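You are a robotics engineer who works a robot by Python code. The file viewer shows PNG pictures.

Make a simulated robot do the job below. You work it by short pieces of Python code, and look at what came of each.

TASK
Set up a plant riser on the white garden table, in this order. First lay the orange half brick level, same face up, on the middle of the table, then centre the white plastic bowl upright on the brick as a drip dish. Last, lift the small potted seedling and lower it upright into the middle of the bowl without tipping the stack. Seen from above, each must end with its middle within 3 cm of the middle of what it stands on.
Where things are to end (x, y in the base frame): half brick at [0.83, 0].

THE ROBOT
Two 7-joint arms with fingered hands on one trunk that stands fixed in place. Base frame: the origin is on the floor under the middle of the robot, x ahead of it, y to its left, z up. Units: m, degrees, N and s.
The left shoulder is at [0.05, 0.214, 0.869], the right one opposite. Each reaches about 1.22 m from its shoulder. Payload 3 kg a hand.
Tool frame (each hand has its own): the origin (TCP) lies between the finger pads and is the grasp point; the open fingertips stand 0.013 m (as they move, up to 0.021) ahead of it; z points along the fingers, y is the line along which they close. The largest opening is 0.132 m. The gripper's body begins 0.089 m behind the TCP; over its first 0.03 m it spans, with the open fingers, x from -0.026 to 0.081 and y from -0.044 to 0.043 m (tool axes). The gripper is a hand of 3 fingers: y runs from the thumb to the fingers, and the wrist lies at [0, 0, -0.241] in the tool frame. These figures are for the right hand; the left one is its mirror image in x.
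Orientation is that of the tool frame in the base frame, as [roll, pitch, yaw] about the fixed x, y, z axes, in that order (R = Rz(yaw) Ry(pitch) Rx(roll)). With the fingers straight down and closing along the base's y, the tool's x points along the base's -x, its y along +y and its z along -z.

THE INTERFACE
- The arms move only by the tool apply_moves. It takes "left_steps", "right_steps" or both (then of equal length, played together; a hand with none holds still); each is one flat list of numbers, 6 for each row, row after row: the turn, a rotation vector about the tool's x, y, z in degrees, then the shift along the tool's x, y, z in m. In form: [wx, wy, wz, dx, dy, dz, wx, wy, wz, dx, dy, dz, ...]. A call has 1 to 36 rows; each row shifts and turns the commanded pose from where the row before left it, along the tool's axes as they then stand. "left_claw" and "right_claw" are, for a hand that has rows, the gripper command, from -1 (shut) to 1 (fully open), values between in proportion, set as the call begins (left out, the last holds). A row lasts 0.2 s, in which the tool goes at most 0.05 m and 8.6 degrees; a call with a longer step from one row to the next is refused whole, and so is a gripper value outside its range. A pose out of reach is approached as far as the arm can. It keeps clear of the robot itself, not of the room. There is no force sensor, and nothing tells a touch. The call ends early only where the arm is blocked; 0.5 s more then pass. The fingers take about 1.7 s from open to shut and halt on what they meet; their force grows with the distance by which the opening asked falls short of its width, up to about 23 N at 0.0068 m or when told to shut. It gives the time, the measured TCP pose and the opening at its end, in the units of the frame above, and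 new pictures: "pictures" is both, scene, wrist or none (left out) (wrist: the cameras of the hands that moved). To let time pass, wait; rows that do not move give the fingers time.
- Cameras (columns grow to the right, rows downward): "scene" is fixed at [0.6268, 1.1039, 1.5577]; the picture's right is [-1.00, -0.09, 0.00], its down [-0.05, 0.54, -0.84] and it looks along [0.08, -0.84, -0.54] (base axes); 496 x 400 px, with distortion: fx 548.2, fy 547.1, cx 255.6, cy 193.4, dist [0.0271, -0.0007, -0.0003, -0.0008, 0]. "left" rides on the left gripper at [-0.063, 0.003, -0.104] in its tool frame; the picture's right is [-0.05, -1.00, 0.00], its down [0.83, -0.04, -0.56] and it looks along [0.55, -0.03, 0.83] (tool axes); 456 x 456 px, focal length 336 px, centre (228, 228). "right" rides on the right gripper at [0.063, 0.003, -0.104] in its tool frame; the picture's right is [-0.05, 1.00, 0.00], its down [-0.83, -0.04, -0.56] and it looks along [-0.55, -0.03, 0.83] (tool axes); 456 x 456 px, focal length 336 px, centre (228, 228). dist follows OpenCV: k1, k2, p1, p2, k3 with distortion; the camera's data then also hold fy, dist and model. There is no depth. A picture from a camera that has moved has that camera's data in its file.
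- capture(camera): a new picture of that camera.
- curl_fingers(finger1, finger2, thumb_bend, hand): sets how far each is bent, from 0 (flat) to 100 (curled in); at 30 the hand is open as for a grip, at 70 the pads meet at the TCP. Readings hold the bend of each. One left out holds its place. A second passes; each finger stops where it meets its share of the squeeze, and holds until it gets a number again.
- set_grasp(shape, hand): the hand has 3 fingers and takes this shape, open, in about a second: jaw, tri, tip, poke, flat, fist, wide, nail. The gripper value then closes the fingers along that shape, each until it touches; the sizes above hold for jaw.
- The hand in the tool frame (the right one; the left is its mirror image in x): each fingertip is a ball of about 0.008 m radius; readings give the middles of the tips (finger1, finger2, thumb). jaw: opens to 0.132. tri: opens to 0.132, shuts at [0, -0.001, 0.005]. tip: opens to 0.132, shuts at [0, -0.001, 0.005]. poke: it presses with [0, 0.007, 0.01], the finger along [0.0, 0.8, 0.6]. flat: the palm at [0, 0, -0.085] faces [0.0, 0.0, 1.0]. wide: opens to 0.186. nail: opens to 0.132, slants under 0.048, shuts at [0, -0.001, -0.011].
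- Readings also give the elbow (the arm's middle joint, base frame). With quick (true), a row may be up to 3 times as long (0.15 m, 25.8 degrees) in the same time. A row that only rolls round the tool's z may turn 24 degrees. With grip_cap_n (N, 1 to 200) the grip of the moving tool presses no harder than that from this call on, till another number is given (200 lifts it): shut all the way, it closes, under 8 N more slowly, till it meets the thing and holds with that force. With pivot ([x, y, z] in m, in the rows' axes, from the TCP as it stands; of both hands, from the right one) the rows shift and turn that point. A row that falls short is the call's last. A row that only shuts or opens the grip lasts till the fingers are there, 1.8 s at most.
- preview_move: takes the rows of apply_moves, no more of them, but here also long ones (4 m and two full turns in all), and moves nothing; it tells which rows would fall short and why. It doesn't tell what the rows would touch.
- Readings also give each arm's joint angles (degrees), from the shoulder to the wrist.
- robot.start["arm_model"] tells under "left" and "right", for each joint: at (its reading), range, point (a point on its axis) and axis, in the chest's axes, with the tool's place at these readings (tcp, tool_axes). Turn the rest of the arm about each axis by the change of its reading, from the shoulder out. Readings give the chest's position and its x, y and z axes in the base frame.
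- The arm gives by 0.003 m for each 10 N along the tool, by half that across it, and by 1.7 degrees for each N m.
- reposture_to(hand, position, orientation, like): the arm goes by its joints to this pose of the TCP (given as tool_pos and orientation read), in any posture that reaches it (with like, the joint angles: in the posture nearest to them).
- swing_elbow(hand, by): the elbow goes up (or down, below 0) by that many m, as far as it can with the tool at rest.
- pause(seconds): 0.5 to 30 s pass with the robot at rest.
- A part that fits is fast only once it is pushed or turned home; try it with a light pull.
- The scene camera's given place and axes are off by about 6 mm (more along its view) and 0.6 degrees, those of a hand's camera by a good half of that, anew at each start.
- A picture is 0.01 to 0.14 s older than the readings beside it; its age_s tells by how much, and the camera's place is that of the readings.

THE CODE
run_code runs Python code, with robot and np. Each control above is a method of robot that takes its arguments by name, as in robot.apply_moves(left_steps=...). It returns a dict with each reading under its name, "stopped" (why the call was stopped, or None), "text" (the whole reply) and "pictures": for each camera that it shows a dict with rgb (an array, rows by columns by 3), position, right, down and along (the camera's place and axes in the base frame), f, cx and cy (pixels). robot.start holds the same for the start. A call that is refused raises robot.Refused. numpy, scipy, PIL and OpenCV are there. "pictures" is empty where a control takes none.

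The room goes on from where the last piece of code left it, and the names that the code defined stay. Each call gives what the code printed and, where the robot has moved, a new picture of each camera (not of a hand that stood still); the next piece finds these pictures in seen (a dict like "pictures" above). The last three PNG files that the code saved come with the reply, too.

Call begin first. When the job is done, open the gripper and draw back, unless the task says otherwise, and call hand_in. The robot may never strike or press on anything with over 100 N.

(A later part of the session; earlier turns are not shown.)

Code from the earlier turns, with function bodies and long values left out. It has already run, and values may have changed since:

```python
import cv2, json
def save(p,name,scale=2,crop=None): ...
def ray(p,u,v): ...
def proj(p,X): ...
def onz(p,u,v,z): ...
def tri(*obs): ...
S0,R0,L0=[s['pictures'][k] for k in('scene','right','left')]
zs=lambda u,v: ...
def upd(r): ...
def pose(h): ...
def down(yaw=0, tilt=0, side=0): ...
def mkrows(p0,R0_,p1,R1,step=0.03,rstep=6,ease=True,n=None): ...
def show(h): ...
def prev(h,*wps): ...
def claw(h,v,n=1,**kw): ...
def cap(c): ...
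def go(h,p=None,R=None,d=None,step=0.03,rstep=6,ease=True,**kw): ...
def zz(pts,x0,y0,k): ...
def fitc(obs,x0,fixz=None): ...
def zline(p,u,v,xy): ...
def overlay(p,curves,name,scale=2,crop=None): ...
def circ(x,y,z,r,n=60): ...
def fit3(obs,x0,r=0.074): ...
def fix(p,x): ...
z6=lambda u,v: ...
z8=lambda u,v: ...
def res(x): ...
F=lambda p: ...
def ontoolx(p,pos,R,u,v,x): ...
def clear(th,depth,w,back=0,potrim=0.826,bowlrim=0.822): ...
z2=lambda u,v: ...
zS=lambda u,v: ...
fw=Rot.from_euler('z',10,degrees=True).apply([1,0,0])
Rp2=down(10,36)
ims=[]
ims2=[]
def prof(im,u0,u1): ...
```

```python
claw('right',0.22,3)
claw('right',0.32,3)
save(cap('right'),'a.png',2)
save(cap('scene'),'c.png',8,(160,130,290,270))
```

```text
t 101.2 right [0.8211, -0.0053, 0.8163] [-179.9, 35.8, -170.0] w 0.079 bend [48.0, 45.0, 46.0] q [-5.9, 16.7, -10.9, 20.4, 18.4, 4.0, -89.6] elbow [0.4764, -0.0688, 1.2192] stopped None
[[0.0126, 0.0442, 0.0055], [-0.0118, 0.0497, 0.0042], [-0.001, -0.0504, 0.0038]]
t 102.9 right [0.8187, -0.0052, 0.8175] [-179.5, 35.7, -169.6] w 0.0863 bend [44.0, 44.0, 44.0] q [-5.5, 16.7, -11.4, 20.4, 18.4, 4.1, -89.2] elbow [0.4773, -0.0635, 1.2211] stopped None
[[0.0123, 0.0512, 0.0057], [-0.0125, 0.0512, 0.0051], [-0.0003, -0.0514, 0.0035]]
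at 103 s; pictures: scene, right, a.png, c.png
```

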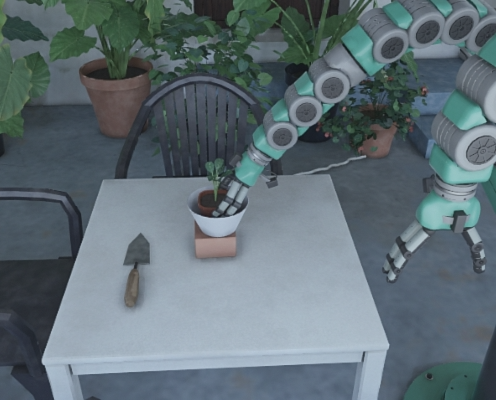

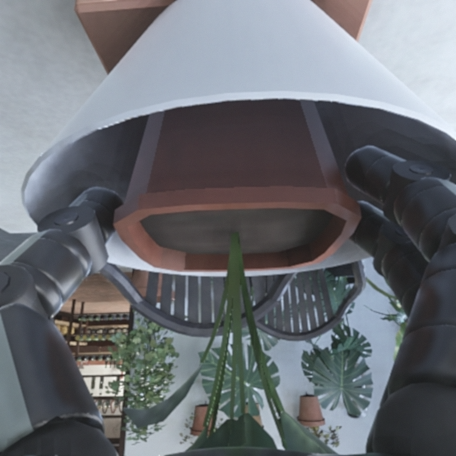

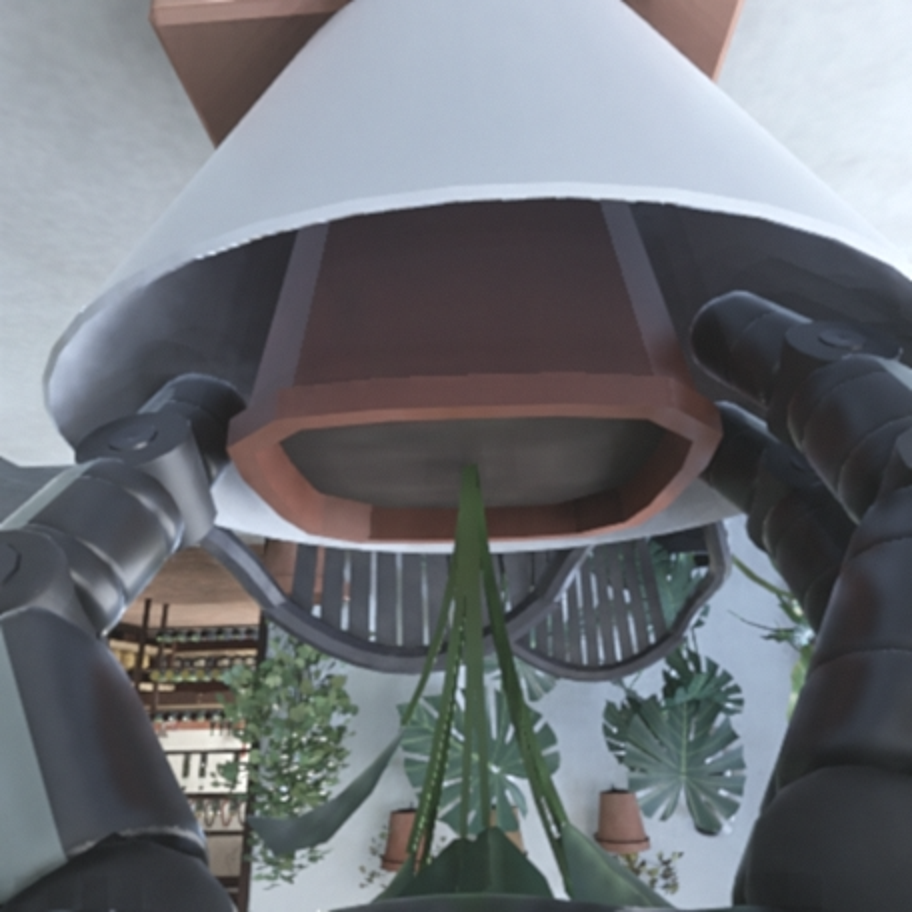

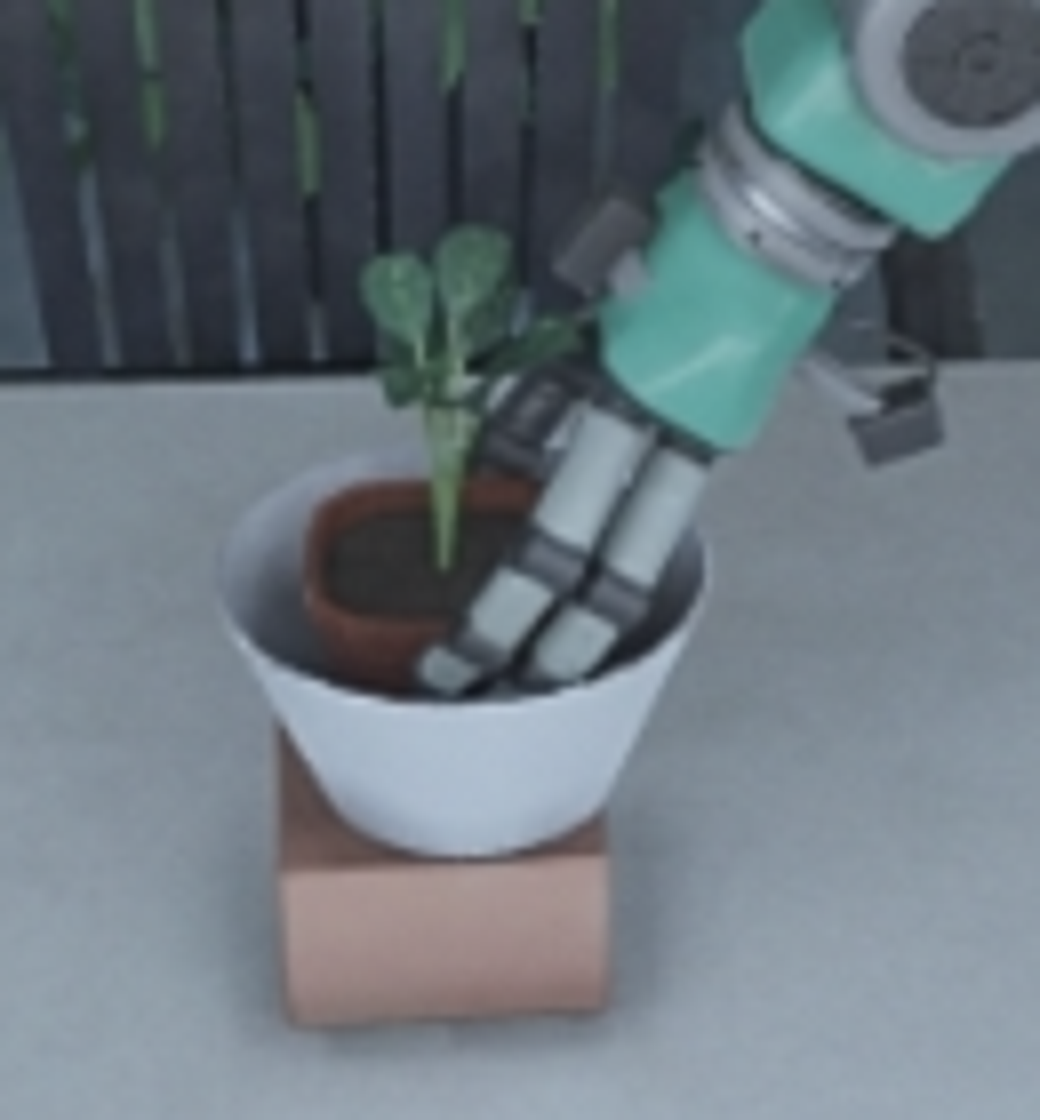

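```python
go('right',d=[0,0.001,0.005],step=0.002)
save(cap('right'),'a.png',2)
save(cap('scene'),'c.png',8,(160,130,290,270))
```

```text
t 104.1 right [0.819, -0.0041, 0.8217] [-179.9, 36.0, -170.0] w 0.0882 bend [43.0, 44.0, 43.0] q [-5.9, 16.5, -11.0, 20.4, 18.4, 4.2, -89.4] elbow [0.476, -0.0647, 1.2227] stopped None
   err [-0.001   0.0019  0.0007] [-0.0797 -0.014  -0.0588]
at 104 s; pictures: scene, right, a.png, c.png
```

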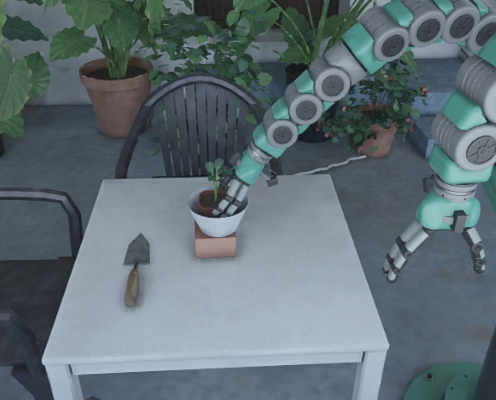

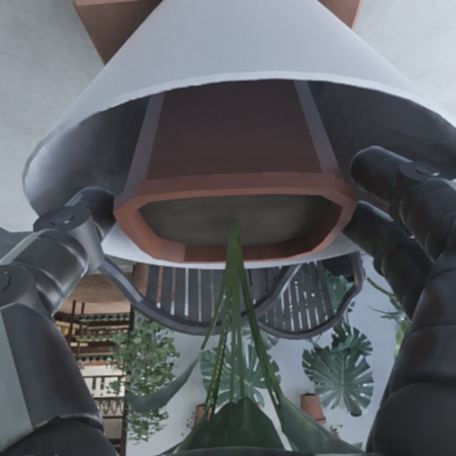

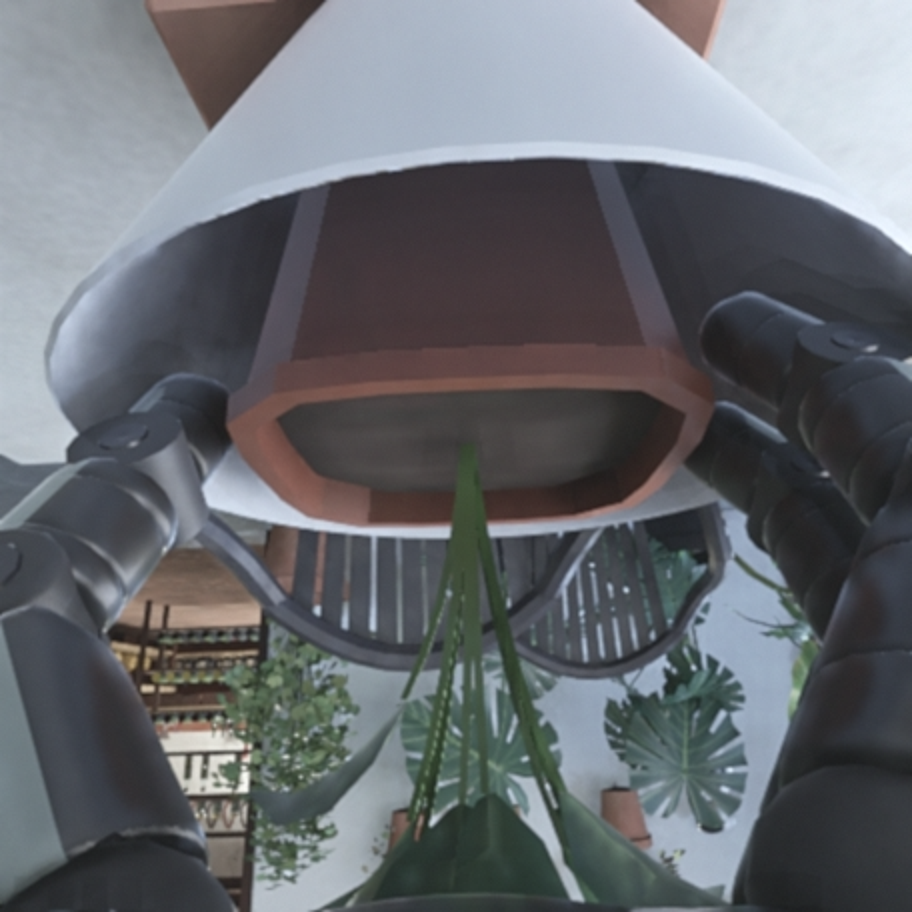

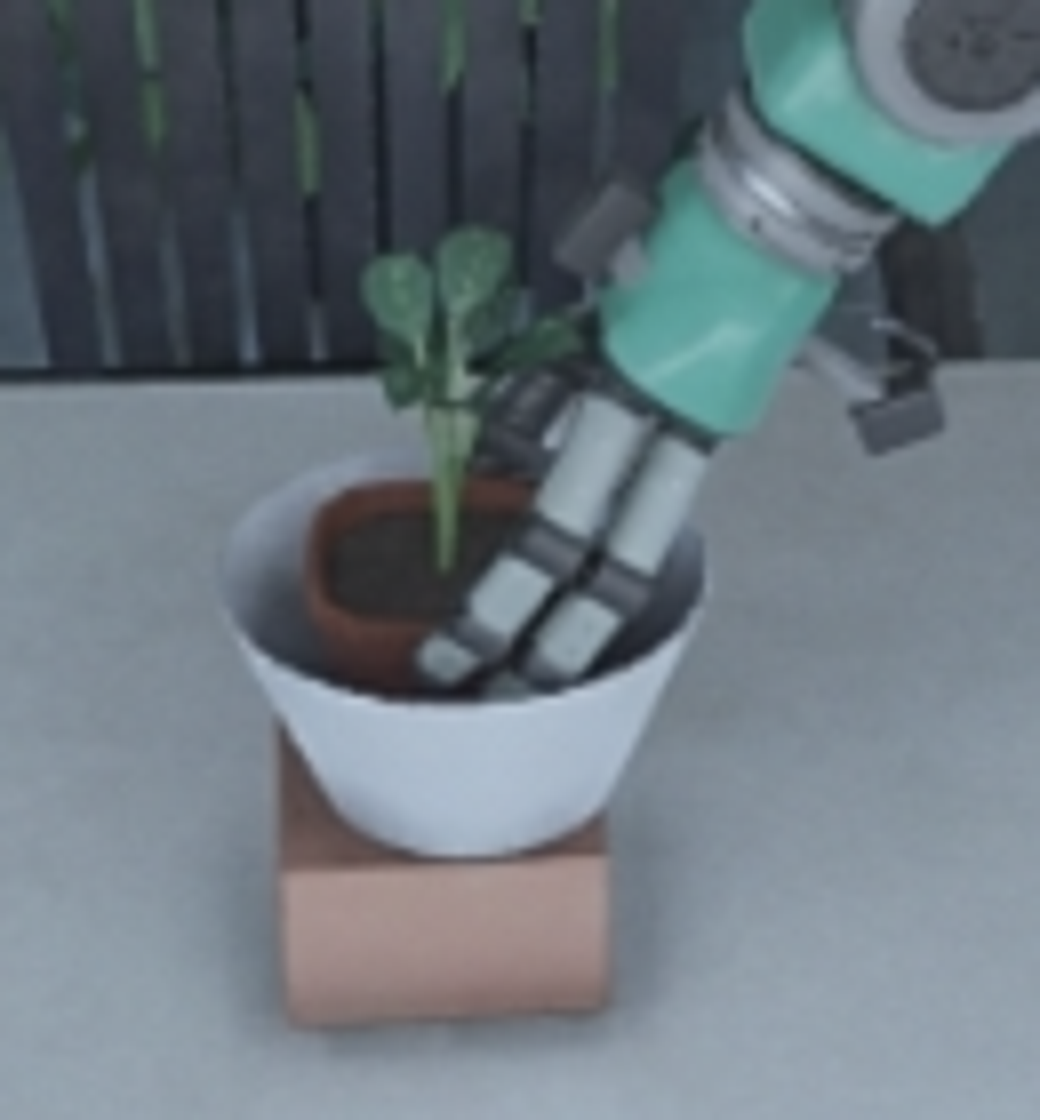

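```python
go('right',d=[0,0,0.022],step=0.004)
save(cap('right'),'a.png',1.5)
go('right',d=np.array([0,0,0.02])-0.015*fw,step=0.006,right_claw=0.6)
go('right',d=np.array([0,0,0.06])-0.09*fw,step=0.02,right_claw=1)
save(cap('scene'),'c.png',8,(160,130,290,270))
```

```text
t 106.2 right [0.8198, -0.0055, 0.8431] [-179.8, 35.9, -169.9] w 0.0869 bend [44.0, 44.0, 44.0] q [-5.7, 15.9, -11.0, 20.2, 18.0, 5.0, -89.1] elbow [0.4697, -0.0652, 1.2373] stopped None
   err [-0.0002  0.0005  0.0001] [-0.1769  0.0702 -0.0174]
t 107.9 right [0.8052, -0.0072, 0.8627] [-179.8, 35.8, -170.0] w 0.1047 bend [38.0, 38.0, 39.0] q [-7.6, 14.7, -9.8, 21.2, 18.0, 4.9, -90.2] elbow [0.4574, -0.066, 1.2579] stopped None
   err [-0.      0.0014 -0.0003] [-0.1943  0.1688 -0.1173]
t 110.1 right [0.7154, -0.0223, 0.9222] [-179.8, 36.0, -169.9] w 0.1314 bend [30.0, 30.0, 30.0] q [-13.9, 9.3, -6.1, 26.5, 16.6, 3.6, -92.2] elbow [0.3773, -0.0779, 1.3307] stopped None
   err [-0.0012  0.0019 -0.0008] [-0.1593 -0.0282 -0.0176]
at 110 s; pictures: scene, right, a.png, c.png
```

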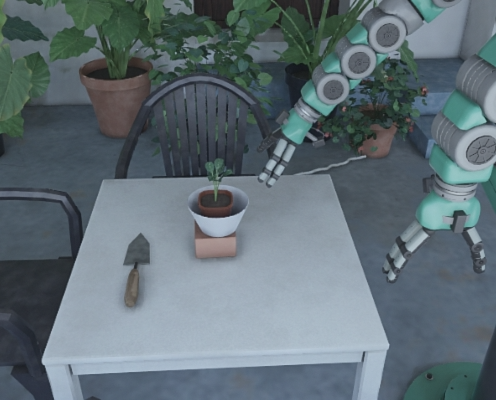

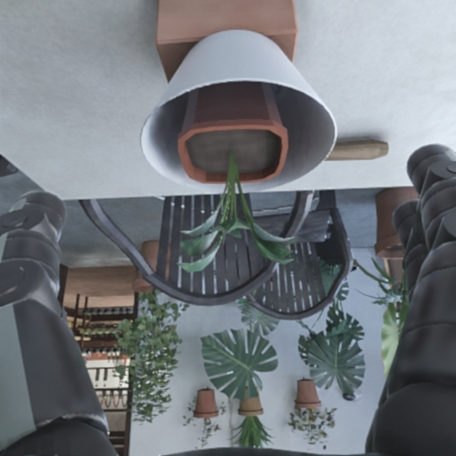

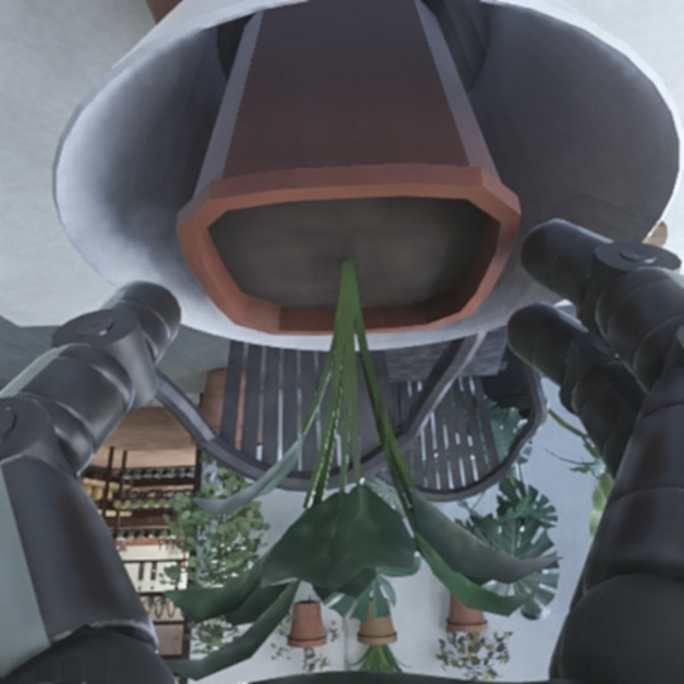

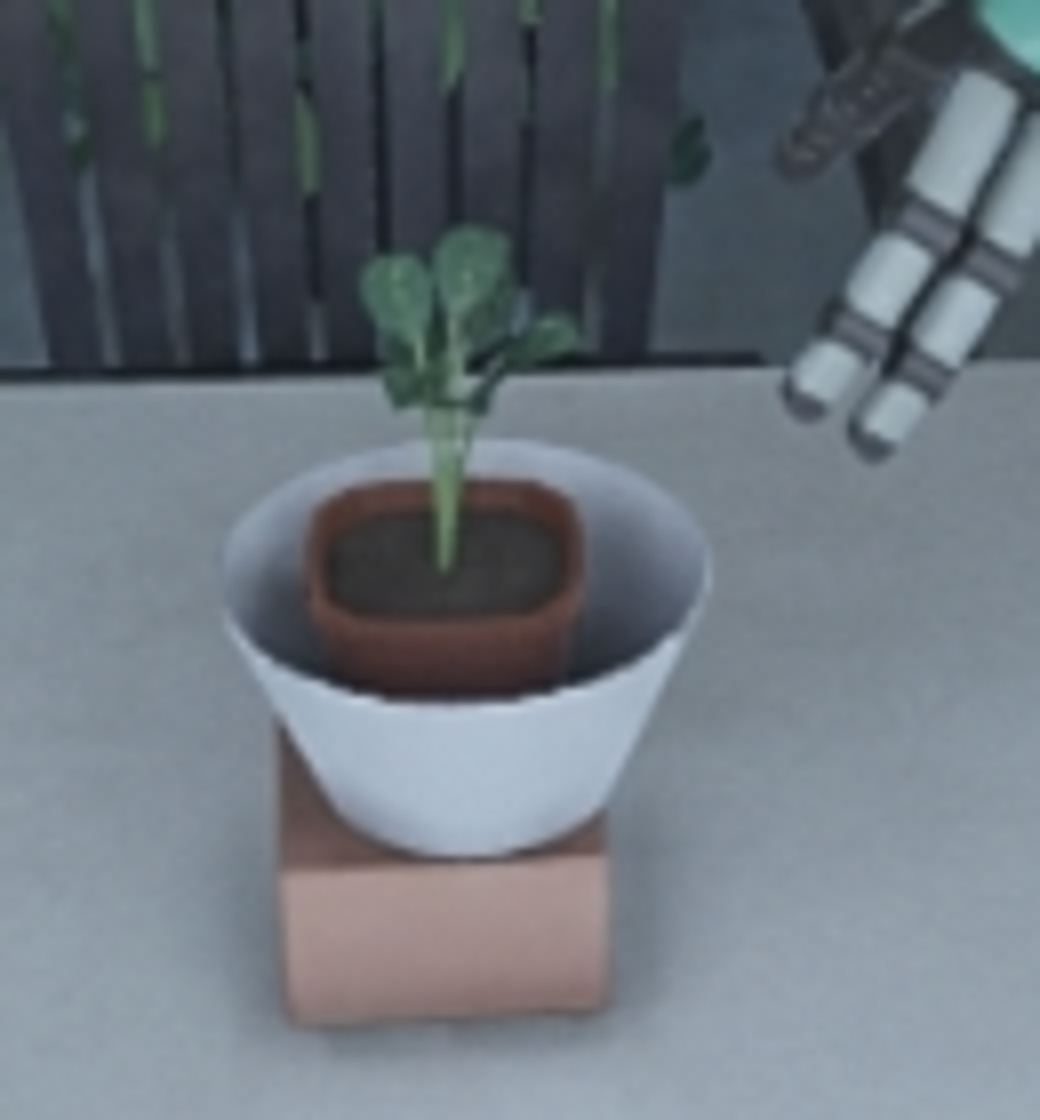

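```python
R11=seen['right'];S11=seen['scene']
rimF=zz([(221,575),(250,515),(340,462),(480,440),(590,455),(680,505),(712,570),(680,635),(590,686),(470,706),(350,692),(255,645)],160,130,8)
rimR=[(140.5,140),(150,112),(180,91),(235,80),(290,87),(325,107),(336,135),(322,163),(280,186),(180,184),(152,165)]
print('bowl',fitc([(F(R11),rimR),(S11,rimF)],[.82,0,.82,.075]),fit3([(F(R11),rimR),(S11,rimF)],[.82,0,.82,0,0],0.075))
print('pot stem',tri((F(R11),232,153),(S11,*zz([(444,574)],160,130,8)[0])))
print('brick corners',onz(F(R11),157,42,.742),onz(F(R11),297,33,.742))
go('right',[0.58,-0.25,1.0],down(5,15),step=0.04)
upd(robot.pause(seconds=3))
S12=cap('scene')
save(np.hstack([S11['rgb'][150:265,175:260],S12['rgb'][150:265,175:260]]),'a.png',6)
save(np.hstack([S0['rgb'][160:400,30:400],S12['rgb'][160:400,30:400]]),'b.png',2)
```

```text
bowl (array([ 0.8203, -0.0009,  0.8229,  0.0742]), np.float64(0.002741713619339836)) (array([ 0.8207, -0.0011,  0.8226]), array([0.4107, 0.3859]), np.float64(0.0029373809036026266))
pot stem (array([ 0.828 , -0.0043,  0.8189]), [0.0019, 0.0019])
brick corners [ 0.7981 -0.0672  0.742 ] [0.7775 0.0407 0.742 ]
t 112.8 right [0.5791, -0.2487, 1.0002] [179.9, 15.0, -175.2] w 0.1314 bend [30.0, 30.0, 30.0] q [7.3, 3.8, -2.4, 26.6, 10.3, 15.9, -106.5] elbow [0.3007, -0.2258, 1.4199] stopped None
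   err [-0.0009  0.0013  0.0002] [ 0.0962  0.0083 -0.1741]
at 116 s; pictures: scene, right, a.png, b.png
```

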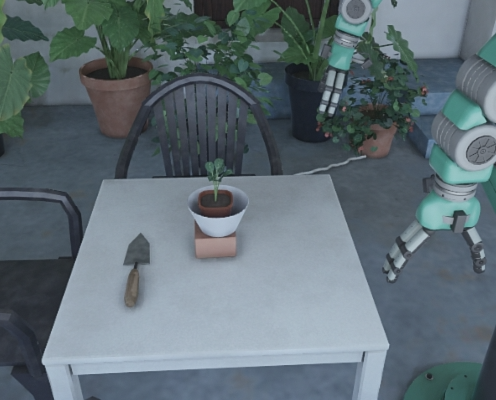

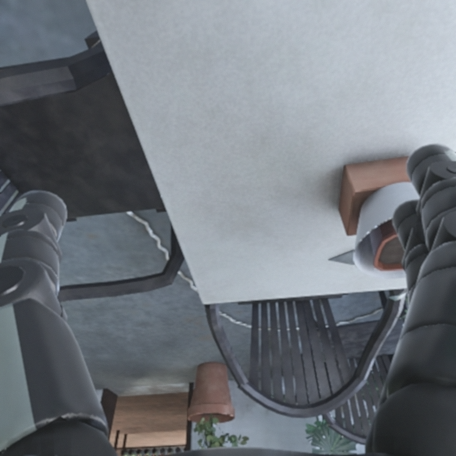

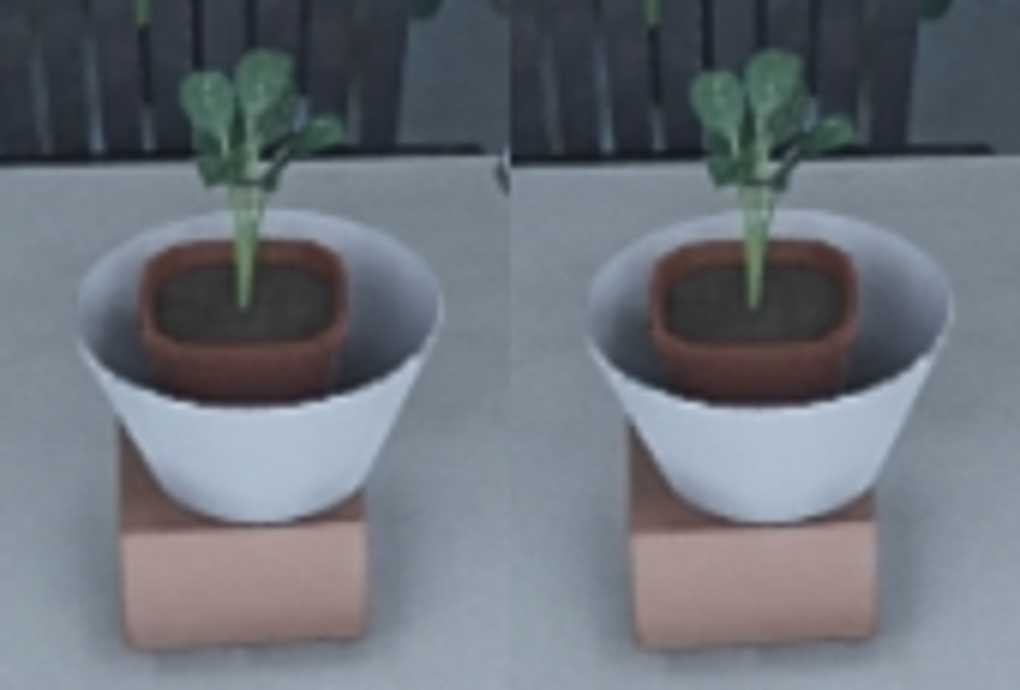

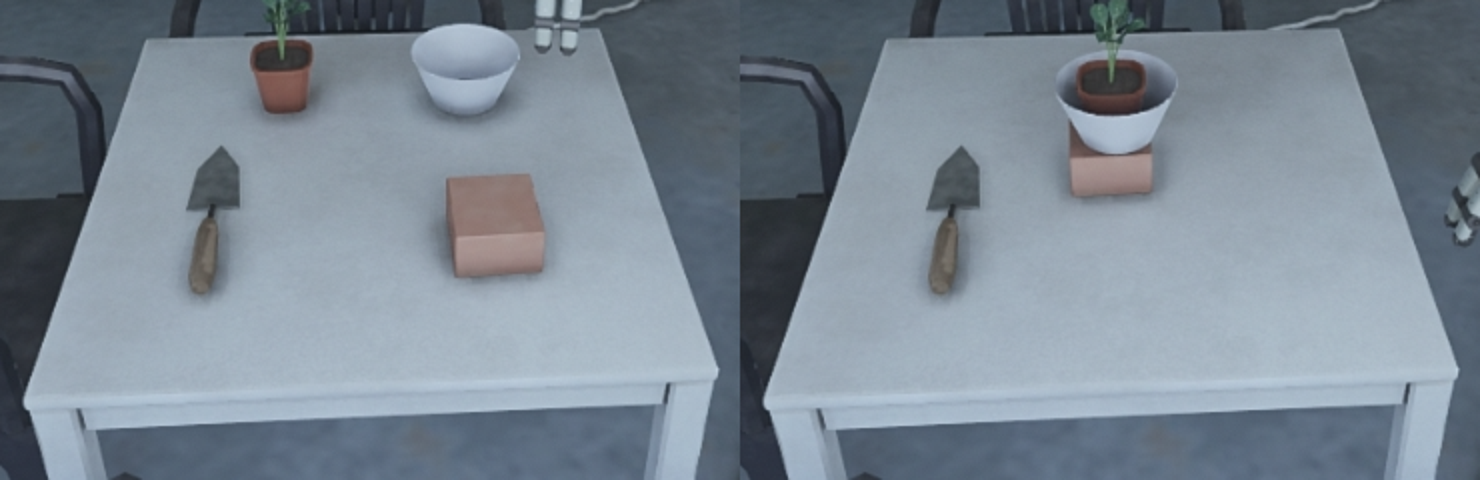

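Request:
hand_in()

```text
Handed in.
```

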